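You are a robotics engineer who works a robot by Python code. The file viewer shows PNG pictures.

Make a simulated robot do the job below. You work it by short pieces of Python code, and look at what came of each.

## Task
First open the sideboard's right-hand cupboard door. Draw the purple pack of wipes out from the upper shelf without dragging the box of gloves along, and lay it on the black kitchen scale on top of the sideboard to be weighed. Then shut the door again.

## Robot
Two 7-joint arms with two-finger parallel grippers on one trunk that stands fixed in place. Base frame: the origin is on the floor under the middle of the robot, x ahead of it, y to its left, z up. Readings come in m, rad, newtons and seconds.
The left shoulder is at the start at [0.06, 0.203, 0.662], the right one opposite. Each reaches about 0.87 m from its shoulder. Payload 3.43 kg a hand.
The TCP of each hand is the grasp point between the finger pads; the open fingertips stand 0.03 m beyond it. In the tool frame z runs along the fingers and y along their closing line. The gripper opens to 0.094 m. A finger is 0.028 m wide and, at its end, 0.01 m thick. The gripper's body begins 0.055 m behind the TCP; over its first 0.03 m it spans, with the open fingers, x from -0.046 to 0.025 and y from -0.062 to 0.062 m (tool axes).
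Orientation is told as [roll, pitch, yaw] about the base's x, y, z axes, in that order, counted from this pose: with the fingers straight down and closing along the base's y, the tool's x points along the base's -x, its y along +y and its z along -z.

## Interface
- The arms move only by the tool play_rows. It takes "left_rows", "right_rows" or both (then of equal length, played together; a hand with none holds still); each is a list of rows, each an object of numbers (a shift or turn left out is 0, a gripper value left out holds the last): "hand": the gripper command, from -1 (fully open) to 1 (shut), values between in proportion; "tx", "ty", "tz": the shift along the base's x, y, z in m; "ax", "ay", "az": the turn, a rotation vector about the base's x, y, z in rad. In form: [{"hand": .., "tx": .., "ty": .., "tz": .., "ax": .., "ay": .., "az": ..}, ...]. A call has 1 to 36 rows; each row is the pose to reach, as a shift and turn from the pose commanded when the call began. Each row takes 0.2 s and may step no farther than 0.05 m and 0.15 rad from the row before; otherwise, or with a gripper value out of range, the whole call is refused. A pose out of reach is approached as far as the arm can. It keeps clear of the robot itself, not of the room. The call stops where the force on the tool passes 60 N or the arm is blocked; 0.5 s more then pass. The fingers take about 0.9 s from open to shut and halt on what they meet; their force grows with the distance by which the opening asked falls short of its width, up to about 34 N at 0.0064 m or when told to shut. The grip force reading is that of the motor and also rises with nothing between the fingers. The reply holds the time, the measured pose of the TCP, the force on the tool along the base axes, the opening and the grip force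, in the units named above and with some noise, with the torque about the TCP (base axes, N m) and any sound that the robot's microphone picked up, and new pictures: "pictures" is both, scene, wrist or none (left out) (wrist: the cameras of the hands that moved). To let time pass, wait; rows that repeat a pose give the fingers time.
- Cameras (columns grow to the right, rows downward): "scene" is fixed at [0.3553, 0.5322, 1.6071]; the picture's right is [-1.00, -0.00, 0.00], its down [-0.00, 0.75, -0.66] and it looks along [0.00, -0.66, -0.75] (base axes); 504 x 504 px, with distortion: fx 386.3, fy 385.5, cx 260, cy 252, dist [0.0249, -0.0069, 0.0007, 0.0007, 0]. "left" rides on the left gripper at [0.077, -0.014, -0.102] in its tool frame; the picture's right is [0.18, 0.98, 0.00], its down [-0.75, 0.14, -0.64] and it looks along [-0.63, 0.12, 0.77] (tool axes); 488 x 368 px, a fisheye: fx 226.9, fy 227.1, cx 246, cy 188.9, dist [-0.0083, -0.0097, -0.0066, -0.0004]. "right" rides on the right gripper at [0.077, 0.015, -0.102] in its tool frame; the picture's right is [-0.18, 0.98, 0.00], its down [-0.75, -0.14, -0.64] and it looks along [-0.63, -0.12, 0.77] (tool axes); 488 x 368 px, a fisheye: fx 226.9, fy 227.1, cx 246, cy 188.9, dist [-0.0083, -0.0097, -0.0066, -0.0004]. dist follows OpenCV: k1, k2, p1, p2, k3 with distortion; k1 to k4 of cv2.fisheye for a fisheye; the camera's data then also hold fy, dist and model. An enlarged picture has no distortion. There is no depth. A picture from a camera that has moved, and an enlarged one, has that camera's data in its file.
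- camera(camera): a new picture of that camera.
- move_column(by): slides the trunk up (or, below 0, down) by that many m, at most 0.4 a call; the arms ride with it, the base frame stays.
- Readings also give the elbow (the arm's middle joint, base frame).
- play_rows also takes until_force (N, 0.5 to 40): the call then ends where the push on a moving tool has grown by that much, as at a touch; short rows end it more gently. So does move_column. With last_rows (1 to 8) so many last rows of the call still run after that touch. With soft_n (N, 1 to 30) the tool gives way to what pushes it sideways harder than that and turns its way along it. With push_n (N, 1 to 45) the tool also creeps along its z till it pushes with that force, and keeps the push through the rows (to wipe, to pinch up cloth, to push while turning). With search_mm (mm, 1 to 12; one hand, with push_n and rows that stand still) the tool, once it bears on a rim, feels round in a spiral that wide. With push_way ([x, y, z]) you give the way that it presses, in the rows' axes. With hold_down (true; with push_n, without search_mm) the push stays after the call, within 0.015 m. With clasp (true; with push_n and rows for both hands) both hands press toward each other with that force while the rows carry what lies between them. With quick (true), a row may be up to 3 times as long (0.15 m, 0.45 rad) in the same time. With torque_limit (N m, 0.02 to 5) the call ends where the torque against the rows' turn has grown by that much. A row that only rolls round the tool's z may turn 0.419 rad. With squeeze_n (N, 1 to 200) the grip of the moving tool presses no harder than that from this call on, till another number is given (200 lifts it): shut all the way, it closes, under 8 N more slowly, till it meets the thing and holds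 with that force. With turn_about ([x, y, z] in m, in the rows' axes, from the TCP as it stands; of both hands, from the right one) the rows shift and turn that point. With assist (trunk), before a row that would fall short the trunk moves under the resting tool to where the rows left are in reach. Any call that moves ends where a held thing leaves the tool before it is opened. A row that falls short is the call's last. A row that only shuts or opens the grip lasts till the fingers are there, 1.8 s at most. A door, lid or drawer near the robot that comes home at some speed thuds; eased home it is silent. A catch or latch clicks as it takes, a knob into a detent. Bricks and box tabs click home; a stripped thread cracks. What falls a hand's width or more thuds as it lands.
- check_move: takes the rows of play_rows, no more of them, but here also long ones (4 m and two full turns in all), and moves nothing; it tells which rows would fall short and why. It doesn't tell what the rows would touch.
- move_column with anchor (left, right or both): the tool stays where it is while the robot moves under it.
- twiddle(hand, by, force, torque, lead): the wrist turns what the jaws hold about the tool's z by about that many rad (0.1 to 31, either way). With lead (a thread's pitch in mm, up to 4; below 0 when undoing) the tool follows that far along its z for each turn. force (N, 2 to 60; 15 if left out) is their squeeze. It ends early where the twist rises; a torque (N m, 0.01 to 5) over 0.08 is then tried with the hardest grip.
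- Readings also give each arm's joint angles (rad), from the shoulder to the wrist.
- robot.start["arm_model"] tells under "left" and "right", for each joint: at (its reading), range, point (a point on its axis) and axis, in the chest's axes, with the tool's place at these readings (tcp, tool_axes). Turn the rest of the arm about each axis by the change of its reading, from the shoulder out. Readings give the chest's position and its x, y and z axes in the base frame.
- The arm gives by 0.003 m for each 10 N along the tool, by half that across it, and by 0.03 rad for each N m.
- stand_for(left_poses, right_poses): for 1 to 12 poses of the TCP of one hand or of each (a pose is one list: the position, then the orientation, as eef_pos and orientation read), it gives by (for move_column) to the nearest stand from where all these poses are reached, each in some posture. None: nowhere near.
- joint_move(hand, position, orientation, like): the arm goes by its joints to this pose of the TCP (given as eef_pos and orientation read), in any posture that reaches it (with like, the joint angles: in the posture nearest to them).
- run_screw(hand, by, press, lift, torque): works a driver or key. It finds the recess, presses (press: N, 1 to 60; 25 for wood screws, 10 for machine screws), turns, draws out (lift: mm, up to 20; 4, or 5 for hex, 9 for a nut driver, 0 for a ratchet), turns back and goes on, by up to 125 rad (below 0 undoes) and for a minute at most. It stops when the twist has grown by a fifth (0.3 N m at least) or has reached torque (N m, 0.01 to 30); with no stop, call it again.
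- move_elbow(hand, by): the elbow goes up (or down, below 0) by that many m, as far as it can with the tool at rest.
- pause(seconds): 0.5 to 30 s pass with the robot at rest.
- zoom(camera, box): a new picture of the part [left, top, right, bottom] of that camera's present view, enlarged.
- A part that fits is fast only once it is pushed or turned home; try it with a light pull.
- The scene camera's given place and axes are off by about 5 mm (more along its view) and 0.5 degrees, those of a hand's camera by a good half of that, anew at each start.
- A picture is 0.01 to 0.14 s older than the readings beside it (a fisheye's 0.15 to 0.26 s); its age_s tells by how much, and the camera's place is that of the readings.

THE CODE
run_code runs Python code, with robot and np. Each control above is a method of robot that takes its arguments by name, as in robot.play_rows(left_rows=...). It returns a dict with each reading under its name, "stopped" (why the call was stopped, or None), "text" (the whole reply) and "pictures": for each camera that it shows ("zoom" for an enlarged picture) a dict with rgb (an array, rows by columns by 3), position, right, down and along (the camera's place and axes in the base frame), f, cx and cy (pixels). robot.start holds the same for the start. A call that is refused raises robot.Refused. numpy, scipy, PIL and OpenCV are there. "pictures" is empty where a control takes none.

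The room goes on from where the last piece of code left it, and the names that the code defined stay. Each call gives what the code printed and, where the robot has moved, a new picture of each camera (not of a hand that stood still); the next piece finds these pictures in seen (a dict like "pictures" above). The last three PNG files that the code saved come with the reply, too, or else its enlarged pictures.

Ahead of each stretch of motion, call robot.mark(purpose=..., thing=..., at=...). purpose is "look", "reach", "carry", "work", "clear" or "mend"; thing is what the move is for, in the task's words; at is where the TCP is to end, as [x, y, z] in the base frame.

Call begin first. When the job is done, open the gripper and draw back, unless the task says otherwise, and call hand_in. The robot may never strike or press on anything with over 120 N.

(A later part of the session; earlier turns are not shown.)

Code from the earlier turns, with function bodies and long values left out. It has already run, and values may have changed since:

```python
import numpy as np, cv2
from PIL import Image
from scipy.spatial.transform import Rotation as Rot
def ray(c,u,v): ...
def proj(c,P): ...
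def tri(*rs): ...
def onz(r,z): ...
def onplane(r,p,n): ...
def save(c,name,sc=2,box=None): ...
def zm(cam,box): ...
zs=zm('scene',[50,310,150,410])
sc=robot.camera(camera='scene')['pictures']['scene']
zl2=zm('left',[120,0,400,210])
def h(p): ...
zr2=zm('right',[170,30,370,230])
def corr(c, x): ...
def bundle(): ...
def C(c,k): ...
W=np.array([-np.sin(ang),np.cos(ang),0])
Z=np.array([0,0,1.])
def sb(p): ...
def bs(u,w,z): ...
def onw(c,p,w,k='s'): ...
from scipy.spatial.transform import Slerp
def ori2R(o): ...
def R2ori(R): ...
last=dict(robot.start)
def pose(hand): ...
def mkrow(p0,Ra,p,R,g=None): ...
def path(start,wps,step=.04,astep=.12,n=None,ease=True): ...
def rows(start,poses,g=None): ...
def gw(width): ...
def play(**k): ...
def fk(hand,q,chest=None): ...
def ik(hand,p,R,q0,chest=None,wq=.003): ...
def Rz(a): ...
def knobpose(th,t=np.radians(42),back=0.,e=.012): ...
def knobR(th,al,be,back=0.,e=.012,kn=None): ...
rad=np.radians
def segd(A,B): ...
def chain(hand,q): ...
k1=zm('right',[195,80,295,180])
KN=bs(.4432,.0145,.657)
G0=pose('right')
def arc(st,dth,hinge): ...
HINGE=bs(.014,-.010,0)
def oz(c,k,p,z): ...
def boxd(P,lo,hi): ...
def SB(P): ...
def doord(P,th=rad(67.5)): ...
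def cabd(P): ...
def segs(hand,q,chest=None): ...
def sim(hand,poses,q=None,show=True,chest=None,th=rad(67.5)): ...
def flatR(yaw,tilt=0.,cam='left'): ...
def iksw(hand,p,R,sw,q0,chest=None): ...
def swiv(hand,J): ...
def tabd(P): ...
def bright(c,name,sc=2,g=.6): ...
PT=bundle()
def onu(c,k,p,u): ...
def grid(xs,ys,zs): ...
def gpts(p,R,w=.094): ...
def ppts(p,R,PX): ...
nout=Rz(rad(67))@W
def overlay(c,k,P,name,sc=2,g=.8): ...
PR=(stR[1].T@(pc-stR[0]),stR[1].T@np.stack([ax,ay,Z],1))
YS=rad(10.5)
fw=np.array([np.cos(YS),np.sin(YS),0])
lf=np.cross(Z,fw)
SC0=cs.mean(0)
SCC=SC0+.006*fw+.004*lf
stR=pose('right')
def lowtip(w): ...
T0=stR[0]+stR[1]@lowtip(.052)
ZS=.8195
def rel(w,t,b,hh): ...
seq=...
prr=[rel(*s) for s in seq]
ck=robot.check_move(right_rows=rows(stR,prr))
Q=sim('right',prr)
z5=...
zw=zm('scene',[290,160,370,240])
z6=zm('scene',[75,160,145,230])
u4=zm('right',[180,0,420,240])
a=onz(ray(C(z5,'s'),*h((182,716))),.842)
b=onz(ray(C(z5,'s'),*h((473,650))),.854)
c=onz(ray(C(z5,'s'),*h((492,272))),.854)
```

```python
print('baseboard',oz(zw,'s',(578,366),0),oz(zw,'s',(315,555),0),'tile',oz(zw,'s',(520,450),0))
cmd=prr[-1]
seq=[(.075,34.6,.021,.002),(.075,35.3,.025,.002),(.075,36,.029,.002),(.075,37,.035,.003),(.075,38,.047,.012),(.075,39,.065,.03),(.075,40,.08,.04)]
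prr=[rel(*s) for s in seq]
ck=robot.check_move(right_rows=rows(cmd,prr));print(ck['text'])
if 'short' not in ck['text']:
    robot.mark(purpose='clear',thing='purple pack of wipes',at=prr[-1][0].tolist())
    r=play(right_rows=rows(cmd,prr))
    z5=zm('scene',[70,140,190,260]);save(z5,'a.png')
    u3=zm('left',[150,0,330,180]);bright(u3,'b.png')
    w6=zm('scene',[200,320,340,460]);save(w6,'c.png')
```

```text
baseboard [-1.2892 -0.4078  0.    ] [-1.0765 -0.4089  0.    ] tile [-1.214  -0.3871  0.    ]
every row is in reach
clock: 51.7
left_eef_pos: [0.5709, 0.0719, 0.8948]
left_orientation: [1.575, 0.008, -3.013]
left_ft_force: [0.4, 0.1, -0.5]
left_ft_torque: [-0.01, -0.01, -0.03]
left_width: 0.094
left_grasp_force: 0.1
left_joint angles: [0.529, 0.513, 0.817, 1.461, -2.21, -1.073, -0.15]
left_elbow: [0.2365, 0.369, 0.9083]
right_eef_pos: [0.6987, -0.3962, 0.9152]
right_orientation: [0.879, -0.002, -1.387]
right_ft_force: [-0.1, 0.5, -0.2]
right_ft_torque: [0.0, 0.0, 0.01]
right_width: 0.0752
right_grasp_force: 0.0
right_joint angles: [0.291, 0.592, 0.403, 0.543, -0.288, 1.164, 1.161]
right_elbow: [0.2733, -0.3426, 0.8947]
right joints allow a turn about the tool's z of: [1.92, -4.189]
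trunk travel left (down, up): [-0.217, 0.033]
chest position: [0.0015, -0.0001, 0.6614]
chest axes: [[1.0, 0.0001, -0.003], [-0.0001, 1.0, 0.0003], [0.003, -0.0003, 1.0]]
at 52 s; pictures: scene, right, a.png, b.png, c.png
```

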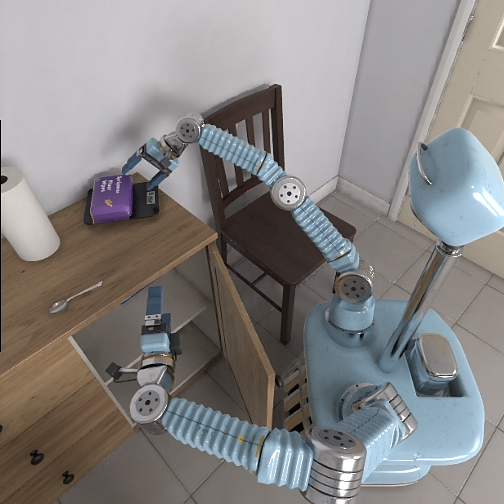

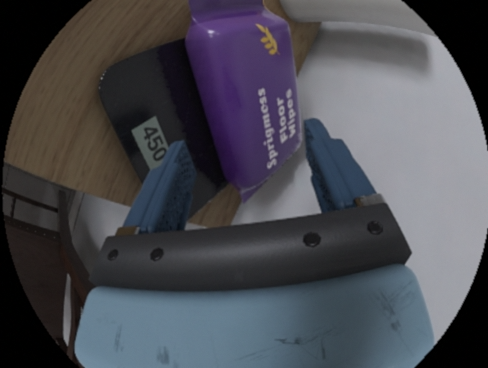

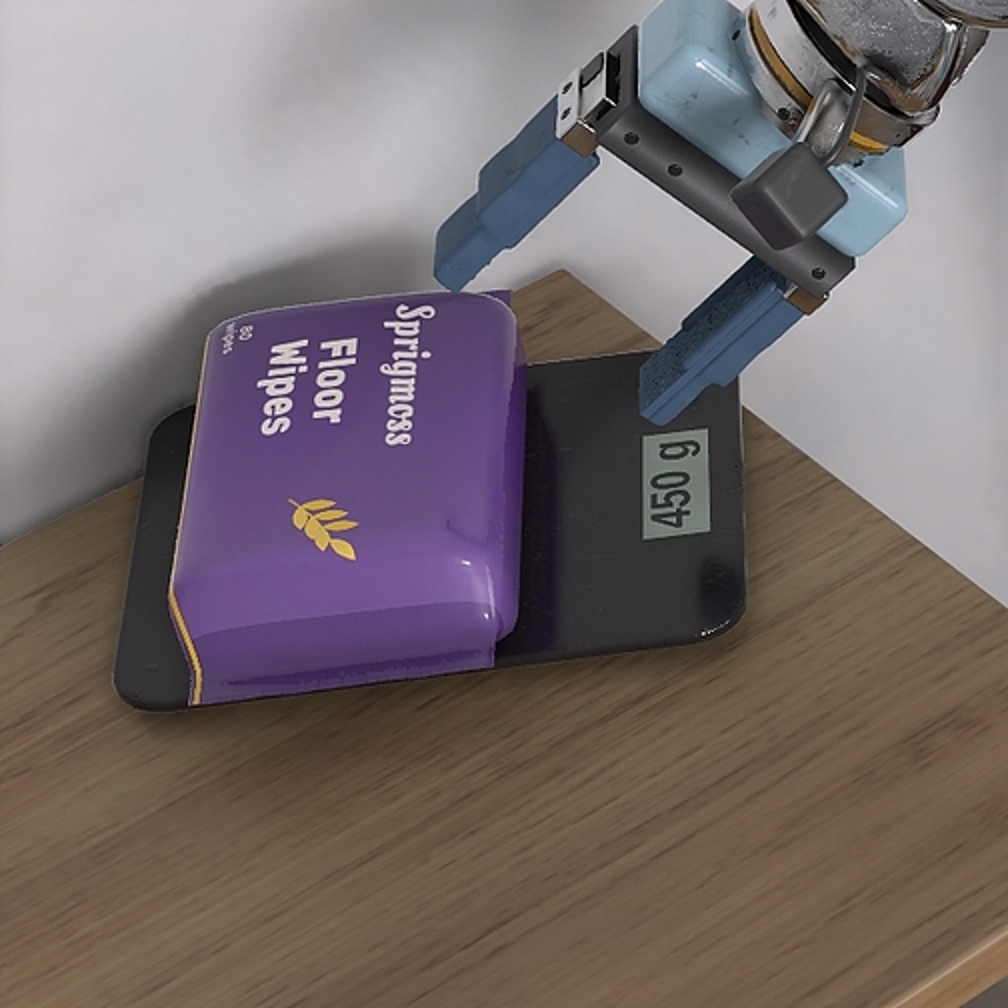

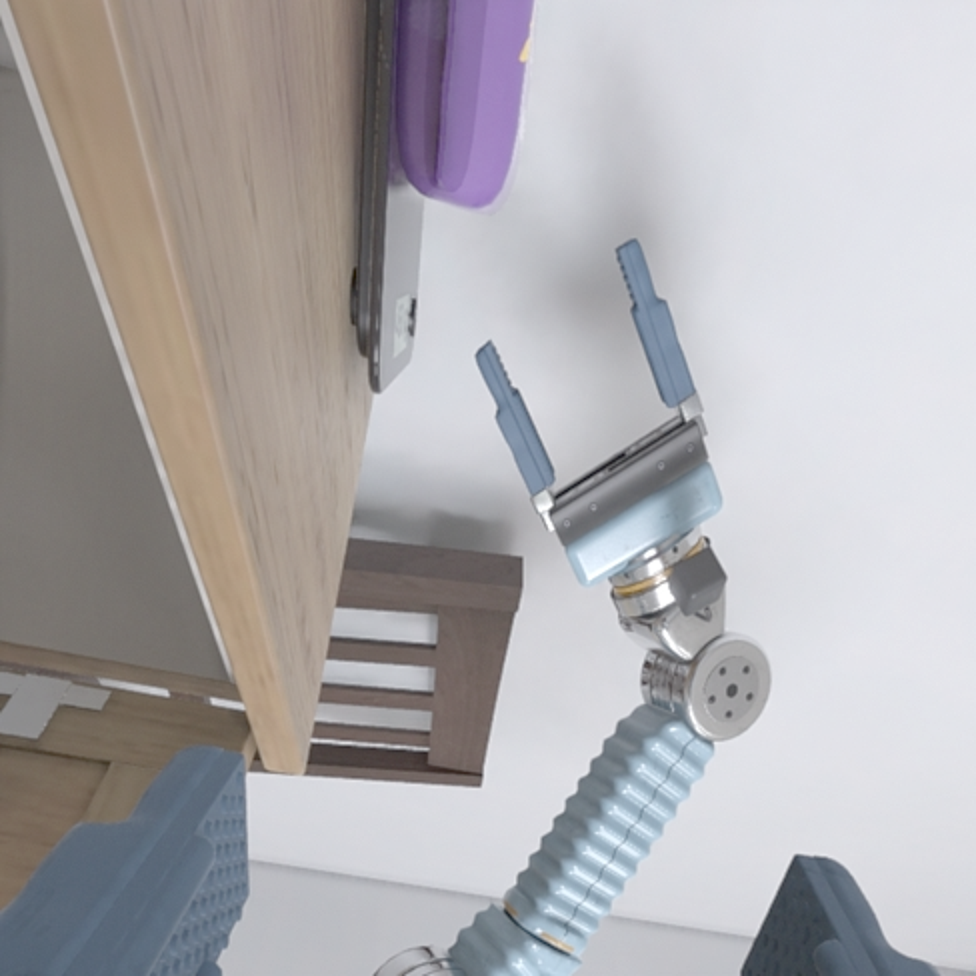

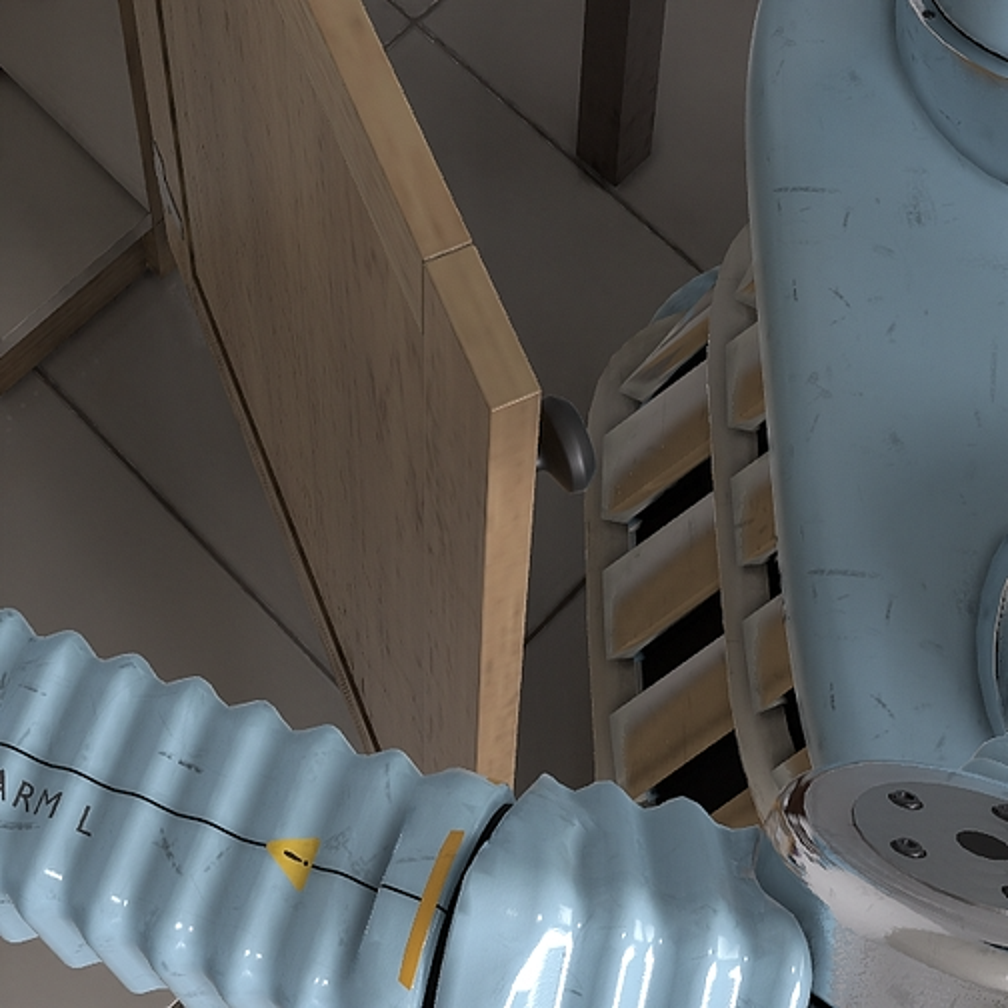

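```python
stR=pose('right');stL=pose('left')
TH=rad(67.9)
GK=arc(G0,[TH],HINGE)[0];print(GK[0],R2ori(GK[1]))
preK=(GK[0]-.03*GK[1][:,2]+.02*Z+.003*nout,GK[1])
sl=Slerp([0,1],Rot.from_matrix(np.array([stR[1],GK[1]])))
prr=path(stR,[(np.array([.50,-.13,.905]),sl(.5).as_matrix()),(np.array([.315,.06,.865]),sl(.95).as_matrix()),(np.array([.285,.085,.78]),GK[1]),preK],step=.042)
pl=path(stL,[(np.array([.46,.21,.99]),flatR(rad(-75),rad(35)))],n=len(prr))
print(len(prr))
Q2=sim('right',prr,show=False);Q=sim('left',pl,show=False)
for (p,R),q,(p2,R2),q2 in zip(pl,Q,prr,Q2):
    P=gpts(p,R);P2=gpts(p2,R2,.075);s=segs('left',q)
    print('R',np.round(p2,2),np.round(q2,2),'door %.3f cab %.3f hands %.3f arms %.3f tab %.2f'%(doord(P2).min(),cabd(P2).min(),np.linalg.norm(P[:,None]-P2[None],axis=2).min(),segd(chain('left',q),chain('right',q2)),tabd(np.vstack([s['up'],s['fore']])).min()),np.round(fk('right',q2)[2][3],2))
print(Q[-1])
cl=arc(G0,rad([67.9,60,50,40,30,20,10,0]),HINGE)
Q3=sim('right',cl,q=Q2[-1],show=False)
for q2 in Q3: print(np.round(q2,2),np.round(fk('right',q2)[2][3],2),round(segd(chain('left',Q[-1]),chain('right',q2)),3))
print(robot.check_move(right_rows=rows(stR,prr+cl),left_rows=rows(stL,pl+[pl[-1]]*len(cl)))['text'])
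```

```text
[0.2995 0.1062 0.6704] [ 0.717  -0.515  -0.0029]
21
R [ 0.69 -0.38  0.92] [ 0.32  0.53  0.42  0.69 -0.27  1.09  1.15] door 0.188 cab 0.059 hands 0.346 arms 0.406 tab 0.24 [ 0.26 -0.35  0.91]
R [ 0.67 -0.36  0.91] [ 0.36  0.42  0.44  0.89 -0.23  1.    1.13] door 0.173 cab 0.059 hands 0.325 arms 0.406 tab 0.25 [ 0.23 -0.35  0.93]
R [ 0.65 -0.33  0.91] [ 0.39  0.32  0.48  1.09 -0.19  0.92  1.08] door 0.149 cab 0.058 hands 0.298 arms 0.393 tab 0.25 [ 0.19 -0.35  0.95]
R [ 0.63 -0.29  0.91] [ 0.41  0.23  0.51  1.24 -0.13  0.86  1.02] door 0.127 cab 0.056 hands 0.275 arms 0.363 tab 0.26 [ 0.17 -0.34  0.96]
R [ 0.61 -0.26  0.91] [ 0.43  0.15  0.54  1.37 -0.08  0.81  0.95] door 0.106 cab 0.055 hands 0.255 arms 0.333 tab 0.26 [ 0.14 -0.33  0.97]
R [ 0.58 -0.23  0.91] [ 0.43  0.08  0.57  1.49 -0.01  0.77  0.88] door 0.094 cab 0.053 hands 0.240 arms 0.305 tab 0.27 [ 0.12 -0.32  0.98]
R [ 0.56 -0.2   0.91] [0.42 0.01 0.58 1.58 0.05 0.75 0.8 ] door 0.087 cab 0.052 hands 0.230 arms 0.278 tab 0.27 [ 0.1  -0.32  0.99]
R [ 0.53 -0.17  0.91] [ 0.39 -0.05  0.59  1.67  0.11  0.73  0.73] door 0.081 cab 0.057 hands 0.207 arms 0.252 tab 0.28 [ 0.08 -0.31  0.99]
R [ 0.51 -0.14  0.91] [ 0.35 -0.1   0.6   1.75  0.15  0.72  0.67] door 0.076 cab 0.071 hands 0.181 arms 0.229 tab 0.28 [ 0.06 -0.3   0.99]
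R [ 0.48 -0.11  0.9 ] [ 0.31 -0.15  0.61  1.81  0.19  0.71  0.62] door 0.071 cab 0.099 hands 0.159 arms 0.208 tab 0.29 [ 0.05 -0.3   0.99]
R [ 0.45 -0.07  0.9 ] [ 0.26 -0.2   0.63  1.88  0.22  0.7   0.58] door 0.065 cab 0.135 hands 0.144 arms 0.190 tab 0.29 [ 0.03 -0.29  0.99]
R [ 0.42 -0.04  0.9 ] [ 0.21 -0.23  0.66  1.93  0.24  0.7   0.56] door 0.060 cab 0.174 hands 0.134 arms 0.179 tab 0.30 [ 0.01 -0.29  0.99]
R [ 0.39 -0.01  0.89] [ 0.16 -0.26  0.71  1.98  0.25  0.69  0.54] door 0.056 cab 0.211 hands 0.132 arms 0.176 tab 0.31 [ 0.   -0.29  0.99]
R [0.36 0.02 0.88] [ 0.12 -0.27  0.76  2.02  0.25  0.68  0.53] door 0.051 cab 0.242 hands 0.133 arms 0.183 tab 0.31 [-0.   -0.29  0.99]
R [0.33 0.04 0.88] [ 0.08 -0.27  0.8   2.05  0.25  0.66  0.52] door 0.049 cab 0.268 hands 0.144 arms 0.195 tab 0.32 [-0.   -0.29  0.99]
R [0.31 0.06 0.86] [ 0.04 -0.25  0.83  2.08  0.24  0.65  0.48] door 0.047 cab 0.287 hands 0.158 arms 0.210 tab 0.32 [-0.   -0.29  0.99]
R [0.3  0.07 0.84] [ 0.02 -0.25  0.87  2.17  0.25  0.56  0.49] door 0.029 cab 0.301 hands 0.175 arms 0.235 tab 0.33 [-0.   -0.29  0.99]
R [0.29 0.08 0.79] [ 0.02 -0.21  0.91  2.29  0.24  0.42  0.49] door 0.029 cab 0.304 hands 0.202 arms 0.258 tab 0.33 [ 0.01 -0.29  0.99]
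R [0.29 0.09 0.75] [ 0.04 -0.16  0.96  2.39  0.21  0.28  0.49] door 0.029 cab 0.297 hands 0.226 arms 0.255 tab 0.34 [ 0.03 -0.29  0.99]
R [0.29 0.09 0.72] [ 0.16 -0.1   1.08  2.46  0.12  0.16  0.56] door 0.029 cab 0.290 hands 0.243 arms 0.255 tab 0.34 [ 0.05 -0.29  1.  ]
R [0.29 0.09 0.71] [ 0.35 -0.08  1.26  2.49  0.05  0.1   0.62] door 0.029 cab 0.288 hands 0.251 arms 0.254 tab 0.35 [ 0.06 -0.28  1.  ]
[ 0.5957  0.1159  0.6779  1.1455 -2.6543 -1.6092  0.3807]
[ 0.26  0.45  1.34  2.5  -1.77  0.5   2.28] [ 0.22 -0.31  0.95] 0.256
[ 0.1   0.58  1.18  2.35 -1.81  0.66  2.32] [ 0.26 -0.29  0.93] 0.282
[-0.01  0.7   1.05  2.15 -1.82  0.79  2.31] [ 0.3  -0.26  0.91] 0.266
[-0.08  0.81  0.96  1.94 -1.81  0.88  2.29] [ 0.32 -0.23  0.89] 0.227
[-0.13  0.9   0.88  1.71 -1.79  0.95  2.25] [ 0.34 -0.21  0.87] 0.198
[-0.17  0.99  0.83  1.46 -1.77  1.01  2.2 ] [ 0.35 -0.19  0.85] 0.192
[-0.2   1.09  0.78  1.17 -1.75  1.07  2.12] [ 0.37 -0.17  0.82] 0.21
[-0.25  1.22  0.76  0.81 -1.73  1.11  2.  ] [ 0.38 -0.13  0.79] 0.247
every row is in reach
at 52 s; pictures: scene
```

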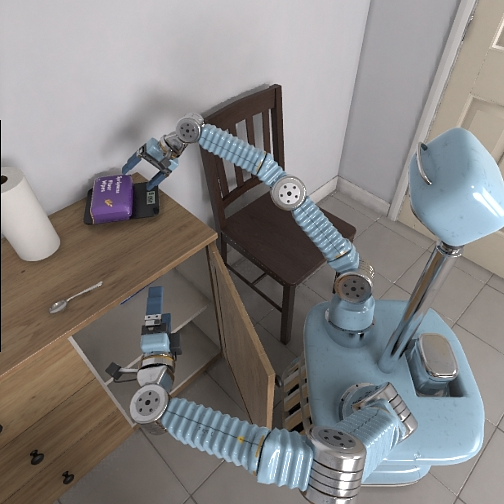

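```python
for f1,y1,x1 in ((.8,-.16,.52),(1.,-.13,.5),(1.,-.05,.52)):
    prr=path(stR,[(np.array([x1,y1,.905]),sl(f1).as_matrix()),(np.array([.315,.06,.865]),GK[1]),(np.array([.285,.085,.78]),GK[1]),preK],step=.042,astep=.135)
    Q2=sim('right',prr+[GK]+arc(G0,rad([66,63,60,56]),HINGE),show=False)
    print(f1,len(prr),min(doord(gpts(*a,.075)).min() for a in prr),min(cabd(gpts(*a,.075)).min() for a in prr))
    for q in Q2[8:-6:3]+Q2[-6:]: print('  ',np.round(q,2),np.round(fk('right',q)[2][3],2))
```

```text
0.8 22 0.028506116557771098 0.05110794911023264
   [0.62 0.06 0.76 1.52 0.28 0.96 0.14] [ 0.11 -0.33  0.98]
   [ 0.54 -0.15  0.8   1.78  0.43  0.91  0.04] [ 0.05 -0.29  1.  ]
   [ 0.42 -0.32  0.92  1.98  0.52  0.81  0.11] [-0.01 -0.26  1.  ]
   [ 0.34 -0.38  1.06  2.15  0.58  0.66  0.15] [-0.03 -0.25  0.99]
   [ 0.4  -0.18  1.27  2.46  0.61  0.2   0.08] [ 0.03 -0.27  1.  ]
   [ 0.49 -0.13  1.38  2.49  0.59  0.12  0.09] [ 0.04 -0.27  1.  ]
   [ 1.67 -0.16  2.57  2.51 -0.26 -0.08  0.93] [ 0.09 -0.24  1.  ]
   [ 1.69 -0.21  2.57  2.47 -0.35 -0.08  1.03] [ 0.09 -0.22  1.01]
   [ 1.7  -0.27  2.56  2.41 -0.32 -0.08  1.05] [ 0.1  -0.2   1.01]
   [ 1.71 -0.33  2.54  2.36 -0.3  -0.08  1.07] [ 0.1  -0.18  1.  ]
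   [ 1.73 -0.4   2.53  2.28 -0.27 -0.07  1.1 ] [ 0.11 -0.16  1.  ]
1.0 23 0.02838233448166448 0.05294602436733675
   [0.65 0.16 0.81 1.4  0.19 1.02 0.16] [ 0.14 -0.34  0.97]
   [ 0.64  0.04  0.89  1.57  0.29  1.07 -0.1 ] [ 0.11 -0.32  0.98]
   [ 0.54 -0.23  0.92  1.87  0.5   0.92 -0.05] [ 0.03 -0.27  1.  ]
   [ 0.44 -0.4   1.05  2.06  0.61  0.78  0.08] [-0.03 -0.24  0.99]
   [ 0.38 -0.31  1.2   2.39  0.73  0.37  0.  ] [-0.01 -0.25  1.  ]
   [ 0.51 -0.15  1.4   2.49  0.71  0.14 -0.02] [ 0.04 -0.27  1.  ]
   [ 0.99 -0.58  1.7   2.5   1.77  0.52 -0.97] [-0.01 -0.13  0.99]
   [ 1.04 -0.61  1.74  2.47  1.79  0.52 -0.95] [-0.01 -0.12  0.99]
   [ 1.11 -0.66  1.79  2.41  1.8   0.52 -0.91] [-0.   -0.1   0.98]
   [ 1.18 -0.71  1.83  2.35  1.81  0.51 -0.86] [ 0.   -0.08  0.98]
   [ 1.26 -0.77  1.88  2.28  1.8   0.49 -0.78] [ 0.02 -0.06  0.97]
1.0 23 0.028340895403808332 0.05392464995085278
   [ 0.39  0.28  0.79  1.36 -0.06  0.91  0.46] [ 0.18 -0.33  0.96]
   [ 0.38  0.24  0.92  1.48 -0.01  0.97  0.22] [ 0.17 -0.33  0.97]
   [ 0.36 -0.06  0.94  1.81  0.23  0.82  0.22] [ 0.07 -0.29  1.  ]
   [ 0.23 -0.3   0.95  2.06  0.41  0.71  0.26] [-0.01 -0.27  0.99]
   [ 0.23 -0.21  1.1   2.39  0.44  0.3   0.27] [ 0.01 -0.28  1.  ]
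   [ 0.45 -0.11  1.35  2.49  0.38  0.11  0.3 ] [ 0.05 -0.28  1.  ]
   [ 1.67 -0.17  2.57  2.51 -0.29 -0.08  0.96] [ 0.09 -0.24  1.  ]
   [ 1.69 -0.21  2.57  2.47 -0.35 -0.08  1.04] [ 0.09 -0.22  1.01]
   [ 1.7  -0.27  2.55  2.41 -0.33 -0.08  1.06] [ 0.1  -0.2   1.01]
   [ 1.71 -0.33  2.54  2.36 -0.3  -0.08  1.08] [ 0.1  -0.18  1.01]
   [ 1.73 -0.4   2.53  2.28 -0.28 -0.07  1.1 ] [ 0.11 -0.16  1.  ]
at 52 s; pictures: none, as the robot has not moved
```

```python
qn=np.array(last['right_joint angles'])
print('swivel at knob before',np.degrees(swiv('right',fk('right',[0.103,0.269,1.087,2.51,-1.93,0.278,2.505])[2])))
for wpt in ([.285,.085,.80],[.29,.075,.85]):
  for sw in (65,75):
    qg,e=iksw('right',np.array(wpt),GK[1],rad(sw),np.array([.2,.45,1.45,2.27,-1.2,.65,1.8]))
    T=np.linspace(0,1,25);F=[fk('right',qn*(1-t)+qg*t) for t in T]
    d=np.array(wpt)-stR[0];d/=np.linalg.norm(d)
    print(wpt,sw,np.round(qg,2),round(e,4),'door %.3f cab %.3f off %.3f left %.3f'%(min(doord(gpts(f[0],f[1],.075)).min() for f in F),min(cabd(gpts(f[0],f[1],.075)).min() for f in F),max(np.linalg.norm(np.cross(f[0]-stR[0],d)) for f in F),min(np.linalg.norm(gpts(f[0],f[1],.075)[:,None]-gpts(*stL)[None],axis=2).min() for f in F)))
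    print('   ',[np.round(f[0],2).tolist() for f in F[::4]])
    Q2=sim('right',path((np.array(wpt),GK[1]),[preK,GK],n=8)+arc(G0,rad([66,60]),HINGE),q=qg,show=False);print('   ',np.round(Q2[-3],2),np.round(Q2[-1],2))
```

```text
swivel at knob before 28.39980453995549
[0.285, 0.085, 0.8] 65 [ 0.49  0.71  1.97  2.27 -1.25  1.02  1.8 ] 0.0 door 0.000 cab 0.000 off 0.156 left 0.012
    [[0.7, -0.39, 0.92], [0.7, -0.28, 0.85], [0.67, -0.16, 0.81], [0.59, -0.05, 0.8], [0.5, 0.03, 0.8], [0.39, 0.07, 0.8], [0.29, 0.09, 0.8]]
    [ 0.34  0.8   1.55  2.5  -1.77  0.87  2.17] [ 0.22  0.84  1.41  2.35 -1.83  0.94  2.22]
[0.285, 0.085, 0.8] 75 [ 0.4   0.85  1.99  2.27 -1.33  1.18  1.85] 0.0 door 0.000 cab 0.000 off 0.170 left 0.020
    [[0.7, -0.39, 0.92], [0.7, -0.27, 0.84], [0.66, -0.14, 0.79], [0.58, -0.03, 0.77], [0.49, 0.04, 0.78], [0.38, 0.08, 0.79], [0.29, 0.09, 0.8]]
    [ 0.33  0.97  1.63  2.5  -1.79  1.05  2.13] [ 0.24  0.99  1.5   2.35 -1.86  1.1   2.16]
[0.29, 0.075, 0.85] 65 [ 0.54  0.65  2.04  2.13 -1.09  1.07  1.64] 0.0 door 0.019 cab 0.000 off 0.145 left 0.006
    [[0.7, -0.39, 0.92], [0.7, -0.28, 0.87], [0.66, -0.17, 0.84], [0.59, -0.06, 0.84], [0.5, 0.01, 0.85], [0.39, 0.06, 0.85], [0.29, 0.08, 0.85]]
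    [ 0.33  0.72  1.52  2.5  -1.77  0.79  2.19] [ 0.2   0.78  1.36  2.35 -1.82  0.88  2.24]
[0.29, 0.075, 0.85] 75 [ 0.43  0.78  2.06  2.13 -1.2   1.21  1.71] 0.0 door 0.005 cab 0.000 off 0.161 left 0.009
    [[0.7, -0.39, 0.92], [0.7, -0.27, 0.86], [0.66, -0.15, 0.82], [0.59, -0.04, 0.82], [0.49, 0.03, 0.82], [0.39, 0.07, 0.84], [0.29, 0.08, 0.85]]
    [ 0.34  0.92  1.6   2.5  -1.78  0.99  2.14] [ 0.23  0.94  1.47  2.35 -1.85  1.05  2.18]
at 52 s; pictures: none, as the robot has not moved
```

```python
for f1,f2,y1,x1 in ((.35,.85,-.13,.5),(.35,.85,-.07,.52),(.45,.9,-.03,.54)):
    prr=path(stR,[(np.array([x1,y1,.905]),sl(f1).as_matrix()),(np.array([.315,.065,.865]),sl(f2).as_matrix()),(np.array([.285,.085,.78]),GK[1]),preK],step=.042,astep=.135)
    Q2=sim('right',prr+path(preK,[GK],n=3)+arc(G0,rad([66,63,60,56]),HINGE),show=False)
    print(f1,len(prr),min(doord(gpts(*a,.075)).min() for a in prr),min(cabd(gpts(*a,.075)).min() for a in prr))
    for q in Q2[8:-8:3]+Q2[-8:]: print('  ',np.round(q,2),np.round(fk('right',q)[2][3],2))
```

```text
0.35 21 0.02864361534076878 0.05194995697254318
   [ 0.28 -0.12  0.58  1.78 -0.05  0.66  1.05] [ 0.06 -0.3   0.99]
   [ 0.12 -0.23  0.65  1.96  0.03  0.63  0.93] [ 0.01 -0.29  0.99]
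   [-0.02 -0.25  0.78  2.07  0.04  0.6   0.87] [ 0.   -0.3   0.99]
   [-0.16 -0.18  0.78  2.29  0.07  0.4   0.67] [ 0.02 -0.3   0.99]
   [ 0.12 -0.05  1.05  2.49 -0.28  0.11  0.94] [ 0.07 -0.29  1.  ]
   [-0.12  0.04  0.83  2.5  -1.09  0.11  1.73] [ 0.1  -0.29  0.99]
   [-0.1   0.13  0.86  2.5  -1.64  0.16  2.26] [ 0.12 -0.29  0.99]
   [-0.05  0.23  0.93  2.5  -1.88  0.25  2.47] [ 0.16 -0.28  0.98]
   [-0.08  0.27  0.91  2.47 -1.86  0.3   2.45] [ 0.17 -0.28  0.98]
   [-0.11  0.34  0.88  2.41 -1.84  0.37  2.44] [ 0.19 -0.27  0.97]
   [-0.14  0.39  0.85  2.35 -1.82  0.43  2.42] [ 0.21 -0.26  0.97]
   [-0.18  0.46  0.81  2.28 -1.8   0.5   2.41] [ 0.23 -0.25  0.96]
0.35 21 0.02864361534076878 0.05315670924283374
   [ 0.1   0.06  0.56  1.66 -0.38  0.67  1.4 ] [ 0.11 -0.31  0.99]
   [-0.01 -0.07  0.62  1.86 -0.27  0.62  1.25] [ 0.06 -0.3   0.99]
   [-0.19 -0.19  0.65  2.05 -0.12  0.6   1.02] [ 0.02 -0.31  0.99]
   [-0.33 -0.16  0.62  2.29 -0.04  0.41  0.78] [ 0.03 -0.31  0.99]
   [-0.17 -0.03  0.77  2.49 -0.44  0.12  1.1 ] [ 0.07 -0.29  1.  ]
   [-0.31  0.04  0.63  2.5  -1.05  0.1   1.7 ] [ 0.09 -0.29  1.  ]
   [-0.29  0.11  0.66  2.5  -1.64  0.13  2.27] [ 0.12 -0.28  0.99]
   [-0.19  0.19  0.77  2.5  -1.93  0.2   2.53] [ 0.15 -0.28  0.99]
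   [-0.21  0.23  0.75  2.47 -1.91  0.25  2.52] [ 0.16 -0.27  0.99]
   [-0.24  0.29  0.73  2.41 -1.87  0.31  2.49] [ 0.18 -0.26  0.98]
   [-0.27  0.35  0.7   2.35 -1.84  0.37  2.47] [ 0.19 -0.25  0.98]
   [-0.29  0.42  0.67  2.28 -1.81  0.43  2.45] [ 0.21 -0.24  0.97]
0.45 22 0.02864361534076878 0.05370456370825494
   [ 0.02  0.2   0.53  1.52 -0.44  0.7   1.35] [ 0.16 -0.3   0.98]
   [-0.03  0.1   0.61  1.71 -0.38  0.65  1.25] [ 0.12 -0.3   0.99]
   [-0.14 -0.13  0.64  1.97 -0.12  0.61  0.96] [ 0.04 -0.3   0.99]
   [-0.29 -0.19  0.64  2.17 -0.    0.53  0.76] [ 0.02 -0.31  0.99]
   [-0.2  -0.06  0.74  2.46 -0.2   0.16  0.87] [ 0.06 -0.3   0.99]
   [-0.11 -0.03  0.82  2.49 -0.42  0.11  1.08] [ 0.07 -0.29  1.  ]
   [-0.27  0.04  0.67  2.5  -1.06  0.1   1.7 ] [ 0.09 -0.29  1.  ]
   [-0.25  0.11  0.71  2.5  -1.64  0.14  2.27] [ 0.12 -0.28  0.99]
   [-0.16  0.2   0.81  2.5  -1.92  0.21  2.52] [ 0.15 -0.28  0.99]
   [-0.18  0.24  0.79  2.47 -1.9   0.26  2.5 ] [ 0.16 -0.27  0.99]
   [-0.21  0.3   0.76  2.41 -1.86  0.33  2.48] [ 0.18 -0.26  0.98]
   [-0.24  0.36  0.73  2.35 -1.84  0.38  2.46] [ 0.2  -0.25  0.98]
   [-0.27  0.42  0.7   2.28 -1.81  0.45  2.44] [ 0.22 -0.24  0.97]
at 52 s; pictures: none, as the robot has not moved
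```

```python
prr=path(stR,[(np.array([.51,-.10,.91]),sl(.35).as_matrix()),(np.array([.315,.065,.868]),sl(.85).as_matrix()),(np.array([.285,.085,.78]),GK[1]),preK],step=.042,astep=.135)
pl=path(stL,[(np.array([.47,.21,.99]),flatR(rad(-65),rad(25)))],n=len(prr))
Q2=sim('right',prr+cl,show=False);Q=sim('left',pl,show=False);print(Q[-1])
pls=pl+[pl[-1]]*len(cl);Qs=Q+[Q[-1]]*len(cl)
hd=min(np.linalg.norm(gpts(*a)[:,None]-gpts(*b,.075)[None],axis=2).min() for a,b in zip(pls,prr+cl));ad=min(segd(chain('left',a),chain('right',b)) for a,b in zip(Qs,Q2));print(hd,ad)
ck=robot.check_move(right_rows=rows(stR,prr+cl),left_rows=rows(stL,pls));print(ck['text'])
if 'short' not in ck['text'] and hd>.04:
    robot.mark(purpose='reach',thing='knob of the right-hand cupboard door',at=GK[0].tolist())
    r=play(right_rows=rows(stR,prr),left_rows=rows(stL,pl));print(preK[0])
    kk=zm('right',[160,60,320,220]);kn=HINGE+Rz(TH)@(KN-HINGE);overlay(kk,'r',kn,'a.png')
```

```text
[ 0.7528 -0.0212  0.666   1.3661 -2.3991 -1.3983  0.2857]
0.1058121633349363 0.1632821639815907
every row is in reach
clock: 57.1
left_eef_pos: [0.4701, 0.211, 0.99]
left_orientation: [1.142, -0.003, -2.705]
left_ft_force: [0.2, 0.1, 0.6]
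left_ft_torque: [0.04, 0.01, -0.06]
left_width: 0.094
left_grasp_force: 0.1
left_joint angles: [0.726, -0.028, 0.634, 1.37, -2.386, -1.4, 0.284]
left_elbow: [0.0919, 0.3222, 0.9844]
right_eef_pos: [0.2837, 0.0853, 0.7084]
right_orientation: [0.715, -0.513, -0.003]
right_ft_force: [-0.8, 0.5, -0.5]
right_ft_torque: [0.03, 0.0, 0.02]
right_width: 0.0752
right_grasp_force: 0.0
right_joint angles: [0.0, -0.044, 0.937, 2.491, -0.351, 0.119, 1.018]
right_elbow: [0.0683, -0.2913, 0.9965]
left joints allow a turn about the tool's z of: [3.142, -2.618]
right joints allow a turn about the tool's z of: [3.665, -4.189]
trunk travel left (down, up): [-0.217, 0.033]
chest position: [0.0008, 0.0016, 0.6607]
chest axes: [[1.0, 0.0, -0.0014], [0.0, 1.0, -0.0007], [0.0014, 0.0007, 1.0]]
[0.2855 0.0854 0.7101]
at 57 s; pictures: scene, right, left, a.png
```

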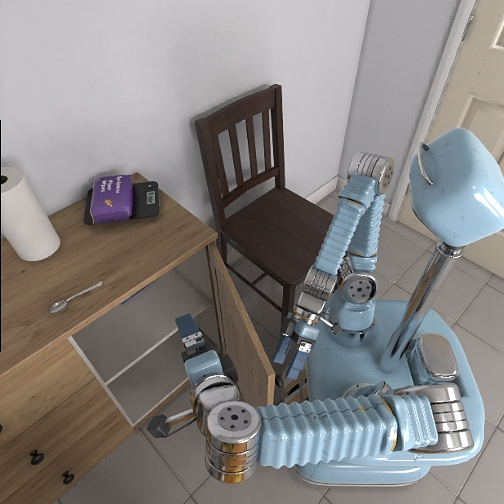

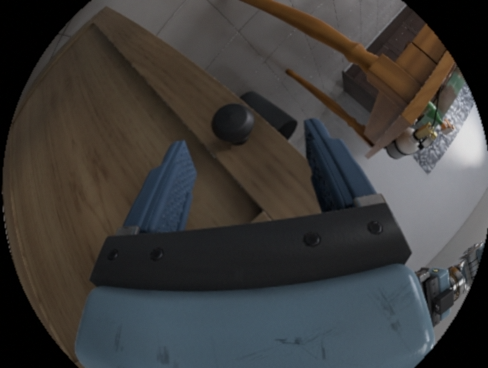

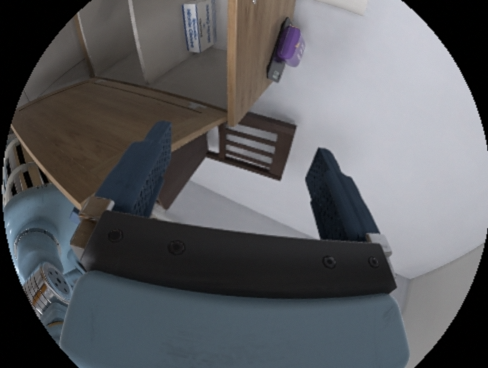

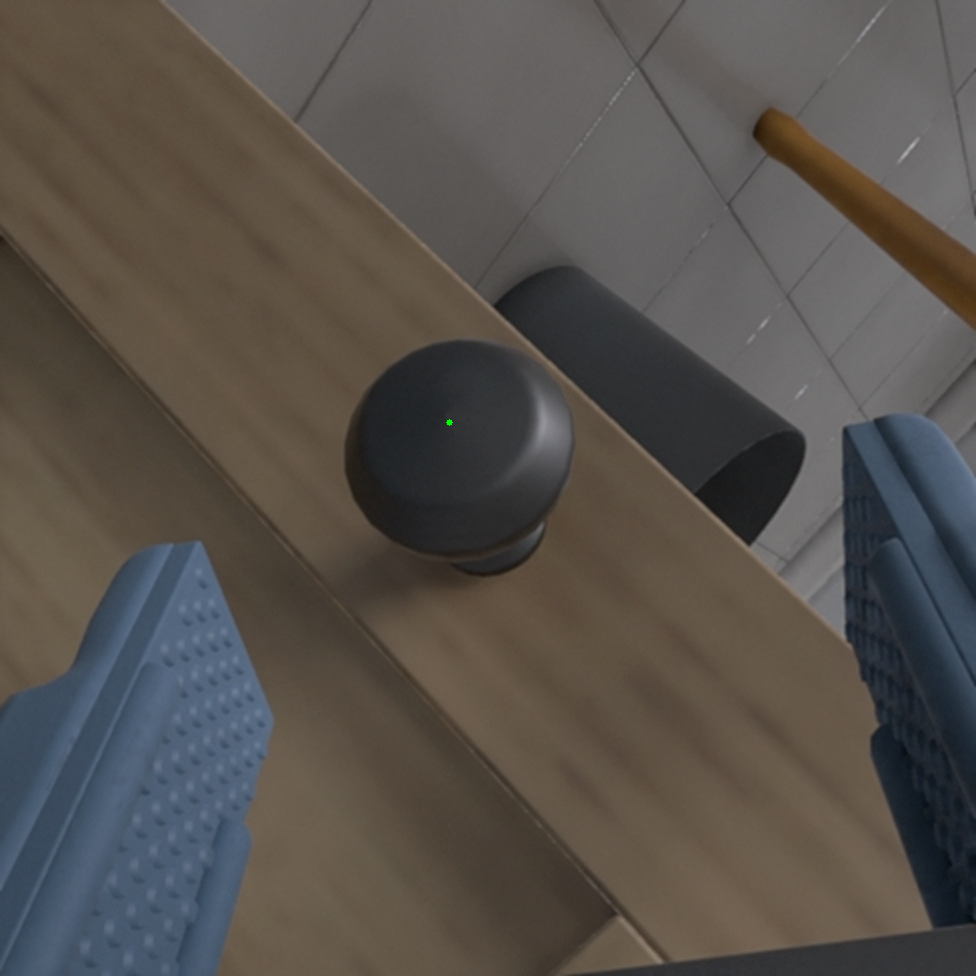

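```python
def knobpos(c,ctr,dpx):
    cc=C(c,'r');o,d=ray(cc,*ctr);return o+d*(.035*c['f']/dpx)/(d@cc['along'])
ka=knobpos(k1,(246,248),192);kb=knobpos(kk,h((460,450)),114.5)
kb2,e=tri(ray(C(kk,'r'),*h((460,450))),ray(C(w6,'s'),*h((566,444))))
print('first grip, tool frame',G0[1].T@(ka-G0[0]),G0[1].T@(PT['knob']-G0[0]),'now',GK[1].T@(kb-GK[0]),GK[1].T@(kb2-GK[0]),e)
dv=GK[1].T@(kb2-GK[0])-G0[1].T@(PT['knob']-G0[0]);print(dv)
if np.linalg.norm(dv)<.005:
    stR=pose('right')
    tgt=(GK[0]+.5*GK[1]@dv,GK[1])
    r=play(right_rows=rows(preK,path(preK,[tgt],n=5),[gw(x) for x in(.075,.075,.07,.062,.056)]))
    print(tgt[0])
    if r['stopped'] is None and np.linalg.norm(pose('right')[0]-tgt[0])<.004:
        r=play(right_rows=[{'hand':1}],squeeze_n=200)
    k5=zm('right',[180,100,320,240])
```

```text
first grip, tool frame [-0.0027  0.0009  0.0231] [-0.0015  0.0016  0.02  ] now [-0.0054  0.0009  0.0248] [-0.0024  0.0023  0.0197] [0.0009, 0.0009]
[-0.0009  0.0007 -0.0003]
clock: 58.7
left_eef_pos: [0.4689, 0.211, 0.9895]
left_orientation: [1.142, -0.003, -2.703]
left_ft_force: [0.6, 0.7, -0.2]
left_ft_torque: [0.0, 0.03, 0.0]
left_width: 0.094
left_grasp_force: 0.1
left_joint angles: [0.752, -0.028, 0.658, 1.368, -2.384, -1.401, 0.283]
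left_elbow: [0.0919, 0.3222, 0.9844]
right_eef_pos: [0.2992, 0.1075, 0.6703]
right_orientation: [0.713, -0.513, -0.002]
right_ft_force: [-0.5, -0.5, 0.7]
right_ft_torque: [0.0, 0.0, 0.03]
right_width: 0.0559
right_grasp_force: 0.1
right_joint angles: [-0.141, 0.194, 0.834, 2.498, -1.854, 0.215, 2.456]
right_elbow: [0.1434, -0.2816, 0.9864]
right joints allow a turn about the tool's z of: [0.698, -6.283]
trunk travel left (down, up): [-0.217, 0.033]
chest position: [0.001, 0.0017, 0.6606]
chest axes: [[1.0, -0.0001, -0.0017], [0.0001, 1.0, -0.0008], [0.0017, 0.0008, 1.0]]
[0.2997 0.1064 0.6709]
clock: 59.5
left_eef_pos: [0.4688, 0.2108, 0.9897]
left_orientation: [1.142, -0.003, -2.705]
left_ft_force: [-0.1, 0.2, 0.1]
left_mean force: [0.18, 0.34, 0.04]
left_ft_torque: [0.01, 0.02, -0.01]
left_width: 0.094
left_grasp_force: 0.1
left_joint angles: [0.752, -0.028, 0.658, 1.368, -2.384, -1.401, 0.283]
left_elbow: [0.0919, 0.3222, 0.9844]
right_eef_pos: [0.2993, 0.1078, 0.6705]
right_orientation: [0.713, -0.516, -0.001]
right_ft_force: [0.1, 0.9, 1.1]
right_mean force: [0.03, 0.64, 0.48]
right_ft_torque: [0.05, 0.05, 0.02]
right_width: 0.034
right_grasp_force: 34.0
right_joint angles: [-0.136, 0.195, 0.841, 2.499, -1.869, 0.222, 2.47]
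right_elbow: [0.1477, -0.2817, 0.9878]
right joints allow a turn about the tool's z of: [0.698, -6.283]
trunk travel left (down, up): [-0.217, 0.033]
chest position: [0.0009, 0.0017, 0.6607]
chest axes: [[1.0, 0.0, -0.0015], [0.0, 1.0, -0.0008], [0.0015, 0.0008, 1.0]]
at 60 s; pictures: scene, right, 132_zoom.png
```

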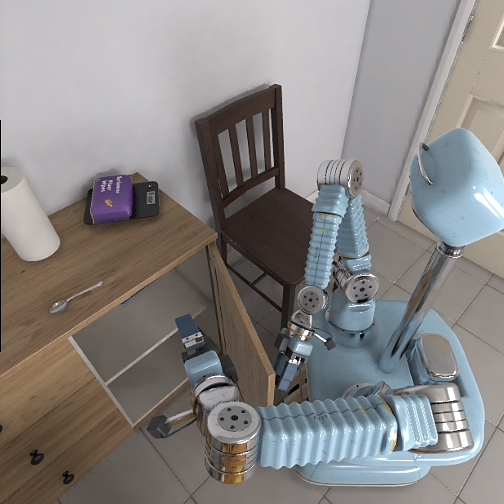

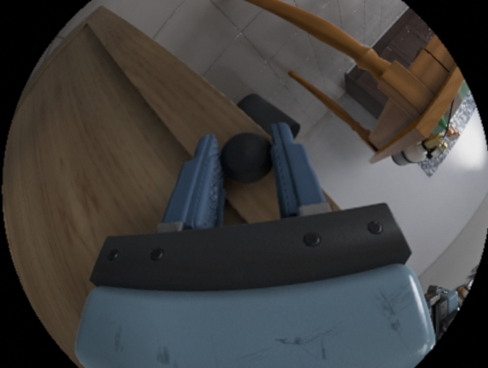

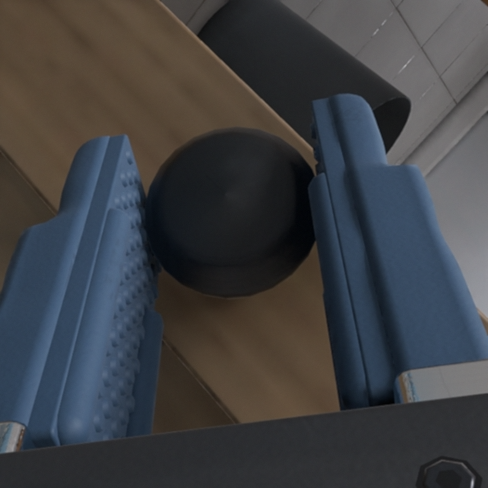

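```python
vb=zm('scene',[120,275,220,375])
stR=pose('right')
ths=rad([67,65,61.5,57.3,53,48.6,44.2,39.8,35.4,31,26.6,22.2,18,14,10.4,7.3,4.9,3.2,2.2])
pa=arc(G0,ths,HINGE)
robot.mark(purpose='work',thing='right-hand cupboard door',at=G0[0].tolist())
r=play(right_rows=rows(stR,pa),soft_n=8);print(pa[-1][0],R2ori(pa[-1][1]))
if r['stopped'] is None:
    stR=pose('right');left=(stR[0]-G0[0])@W;print('to go',left)
    ds=np.r_[np.linspace(0,left-.004,4)[1:],left-.002,left,left+.0015,left+.003]
    r=play(right_rows=rows(stR,arc(stR,-ds/.42,HINGE)),until_force=6)
    print('from shut',(pose('right')[0]-G0[0])@W)
k6=zm('scene',[65,320,135,390])
```

```text
clock: 63.8
left_eef_pos: [0.4692, 0.211, 0.9896]
left_orientation: [1.142, -0.003, -2.705]
left_ft_force: [0.4, 0.1, 0.3]
left_ft_torque: [0.02, 0.01, 0.0]
left_width: 0.094
left_grasp_force: 0.1
left_joint angles: [0.754, -0.035, 0.656, 1.372, -2.379, -1.405, 0.281]
left_elbow: [0.09, 0.3141, 0.9897]
right_eef_pos: [0.759, 0.0642, 0.671]
right_orientation: [0.72, -0.514, -1.164]
right_ft_force: [10.8, -1.1, 1.1]
right_ft_torque: [0.1, 0.03, -0.24]
right_width: 0.0339
right_grasp_force: 33.6
right_joint angles: [-0.358, 1.112, 0.419, 0.887, -1.449, 0.967, 2.035]
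right_elbow: [0.354, -0.1246, 0.8226]
right joints allow a turn about the tool's z of: [0.873, -4.887]
trunk travel left (down, up): [-0.217, 0.033]
chest position: [0.0023, 0.0003, 0.6602]
chest axes: [[1.0, -0.0001, -0.0035], [0.0001, 1.0, -0.0011], [0.0035, 0.0011, 1.0]]
[0.7537 0.0673 0.6704] [ 0.717  -0.515  -1.1496]
to go 0.010111981810139803
clock: 65.5
left_eef_pos: [0.4689, 0.2111, 0.9897]
left_orientation: [1.142, -0.003, -2.705]
left_ft_force: [0.5, 0.1, 0.1]
left_ft_torque: [-0.02, 0.01, 0.0]
left_width: 0.094
left_grasp_force: 0.1
left_joint angles: [0.752, -0.031, 0.656, 1.37, -2.382, -1.403, 0.281]
left_elbow: [0.0899, 0.3189, 0.9841]
right_eef_pos: [0.7655, 0.0581, 0.6717]
right_orientation: [0.724, -0.516, -1.185]
right_ft_force: [1.9, 1.0, 2.2]
right_ft_torque: [0.07, 0.05, -0.08]
right_width: 0.0339
right_grasp_force: 33.7
right_joint angles: [-0.358, 1.131, 0.412, 0.845, -1.443, 0.972, 2.023]
right_elbow: [0.3592, -0.1236, 0.8175]
right joints allow a turn about the tool's z of: [1.047, -4.887]
trunk travel left (down, up): [-0.217, 0.033]
chest position: [0.0025, 0.0012, 0.6613]
chest axes: [[1.0, 0.0001, -0.0027], [-0.0001, 1.0, -0.0013], [0.0027, 0.0013, 1.0]]
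heard: click
from shut 0.001201956283790451
at 66 s; pictures: scene, right, 134_zoom.png, 137_zoom.png
```

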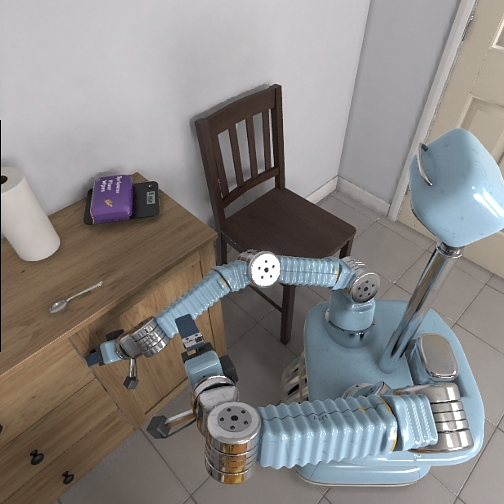

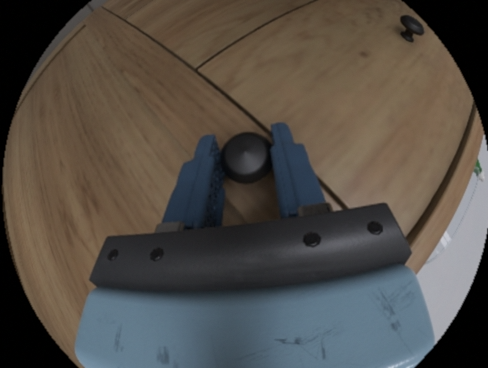

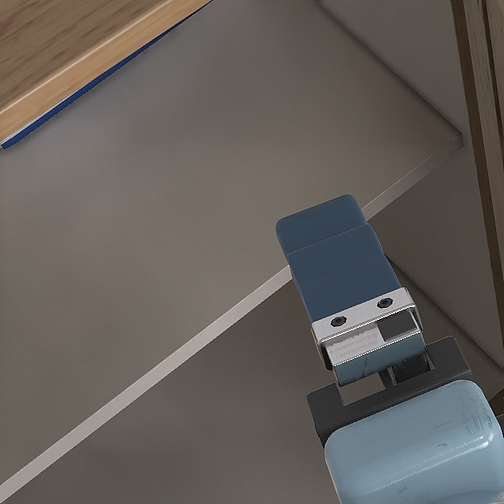

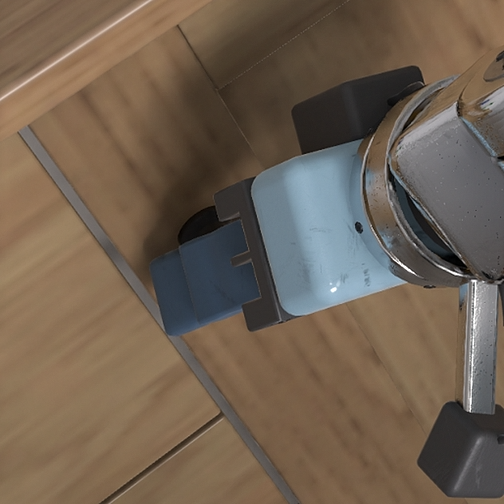

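```python
stR=pose('right')
end=np.array([.62,.04,.765])
prr=path(stR,[(stR[0]-.05*stR[1][:,2]+.004*W,stR[1]),(end,stR[1])],step=.04)
print(min(cabd(gpts(*a,.08)).min() for a in prr[1:]),min(np.linalg.norm(gpts(*pose('left'))[:,None]-gpts(*a)[None],axis=2).min() for a in prr))
robot.mark(purpose='clear',thing='right-hand cupboard door',at=end.tolist())
r=robot.play_rows(right_rows=[{'hand':gw(.056)}]);last.update(r)
r=play(right_rows=rows(stR,prr,list(np.linspace(gw(.06),-1,len(prr)))))
f1=zm('scene',[50,310,150,410]);f2=zm('scene',[70,150,170,250])
Image.fromarray(np.hstack([zs['rgb'],f1['rgb']])).save('a.png');save(f2,'b.png',1.5)
f3=robot.camera(camera='scene')['pictures']['scene'];Image.fromarray(np.hstack([sc['rgb'],f3['rgb']])).save('c.png')
```

```text
0.03155842279261343 0.06887955241406651
clock: 67.9
left_eef_pos: [0.4689, 0.2111, 0.9897]
left_orientation: [1.142, -0.003, -2.705]
left_ft_force: [-0.4, 0.0, -0.5]
left_ft_torque: [-0.01, 0.02, 0.0]
left_width: 0.094
left_grasp_force: 0.0
left_joint angles: [0.752, -0.03, 0.656, 1.37, -2.382, -1.403, 0.283]
left_elbow: [0.0899, 0.3198, 0.9847]
right_eef_pos: [0.6179, 0.0395, 0.7639]
right_orientation: [0.723, -0.517, -1.185]
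right_ft_force: [0.3, -0.5, -1.2]
right_ft_torque: [0.01, -0.02, 0.02]
right_width: 0.0937
right_grasp_force: 0.1
right_joint angles: [-0.38, 0.649, 0.459, 1.487, -1.403, 1.084, 2.288]
right_elbow: [0.271, -0.1933, 0.9364]
right joints allow a turn about the tool's z of: [0.698, -5.236]
trunk travel left (down, up): [-0.217, 0.033]
chest position: [0.0022, 0.0011, 0.6613]
chest axes: [[1.0, 0.0, -0.0022], [0.0, 1.0, -0.001], [0.0022, 0.001, 1.0]]
at 68 s; pictures: scene, right, a.png, b.png, c.png
```

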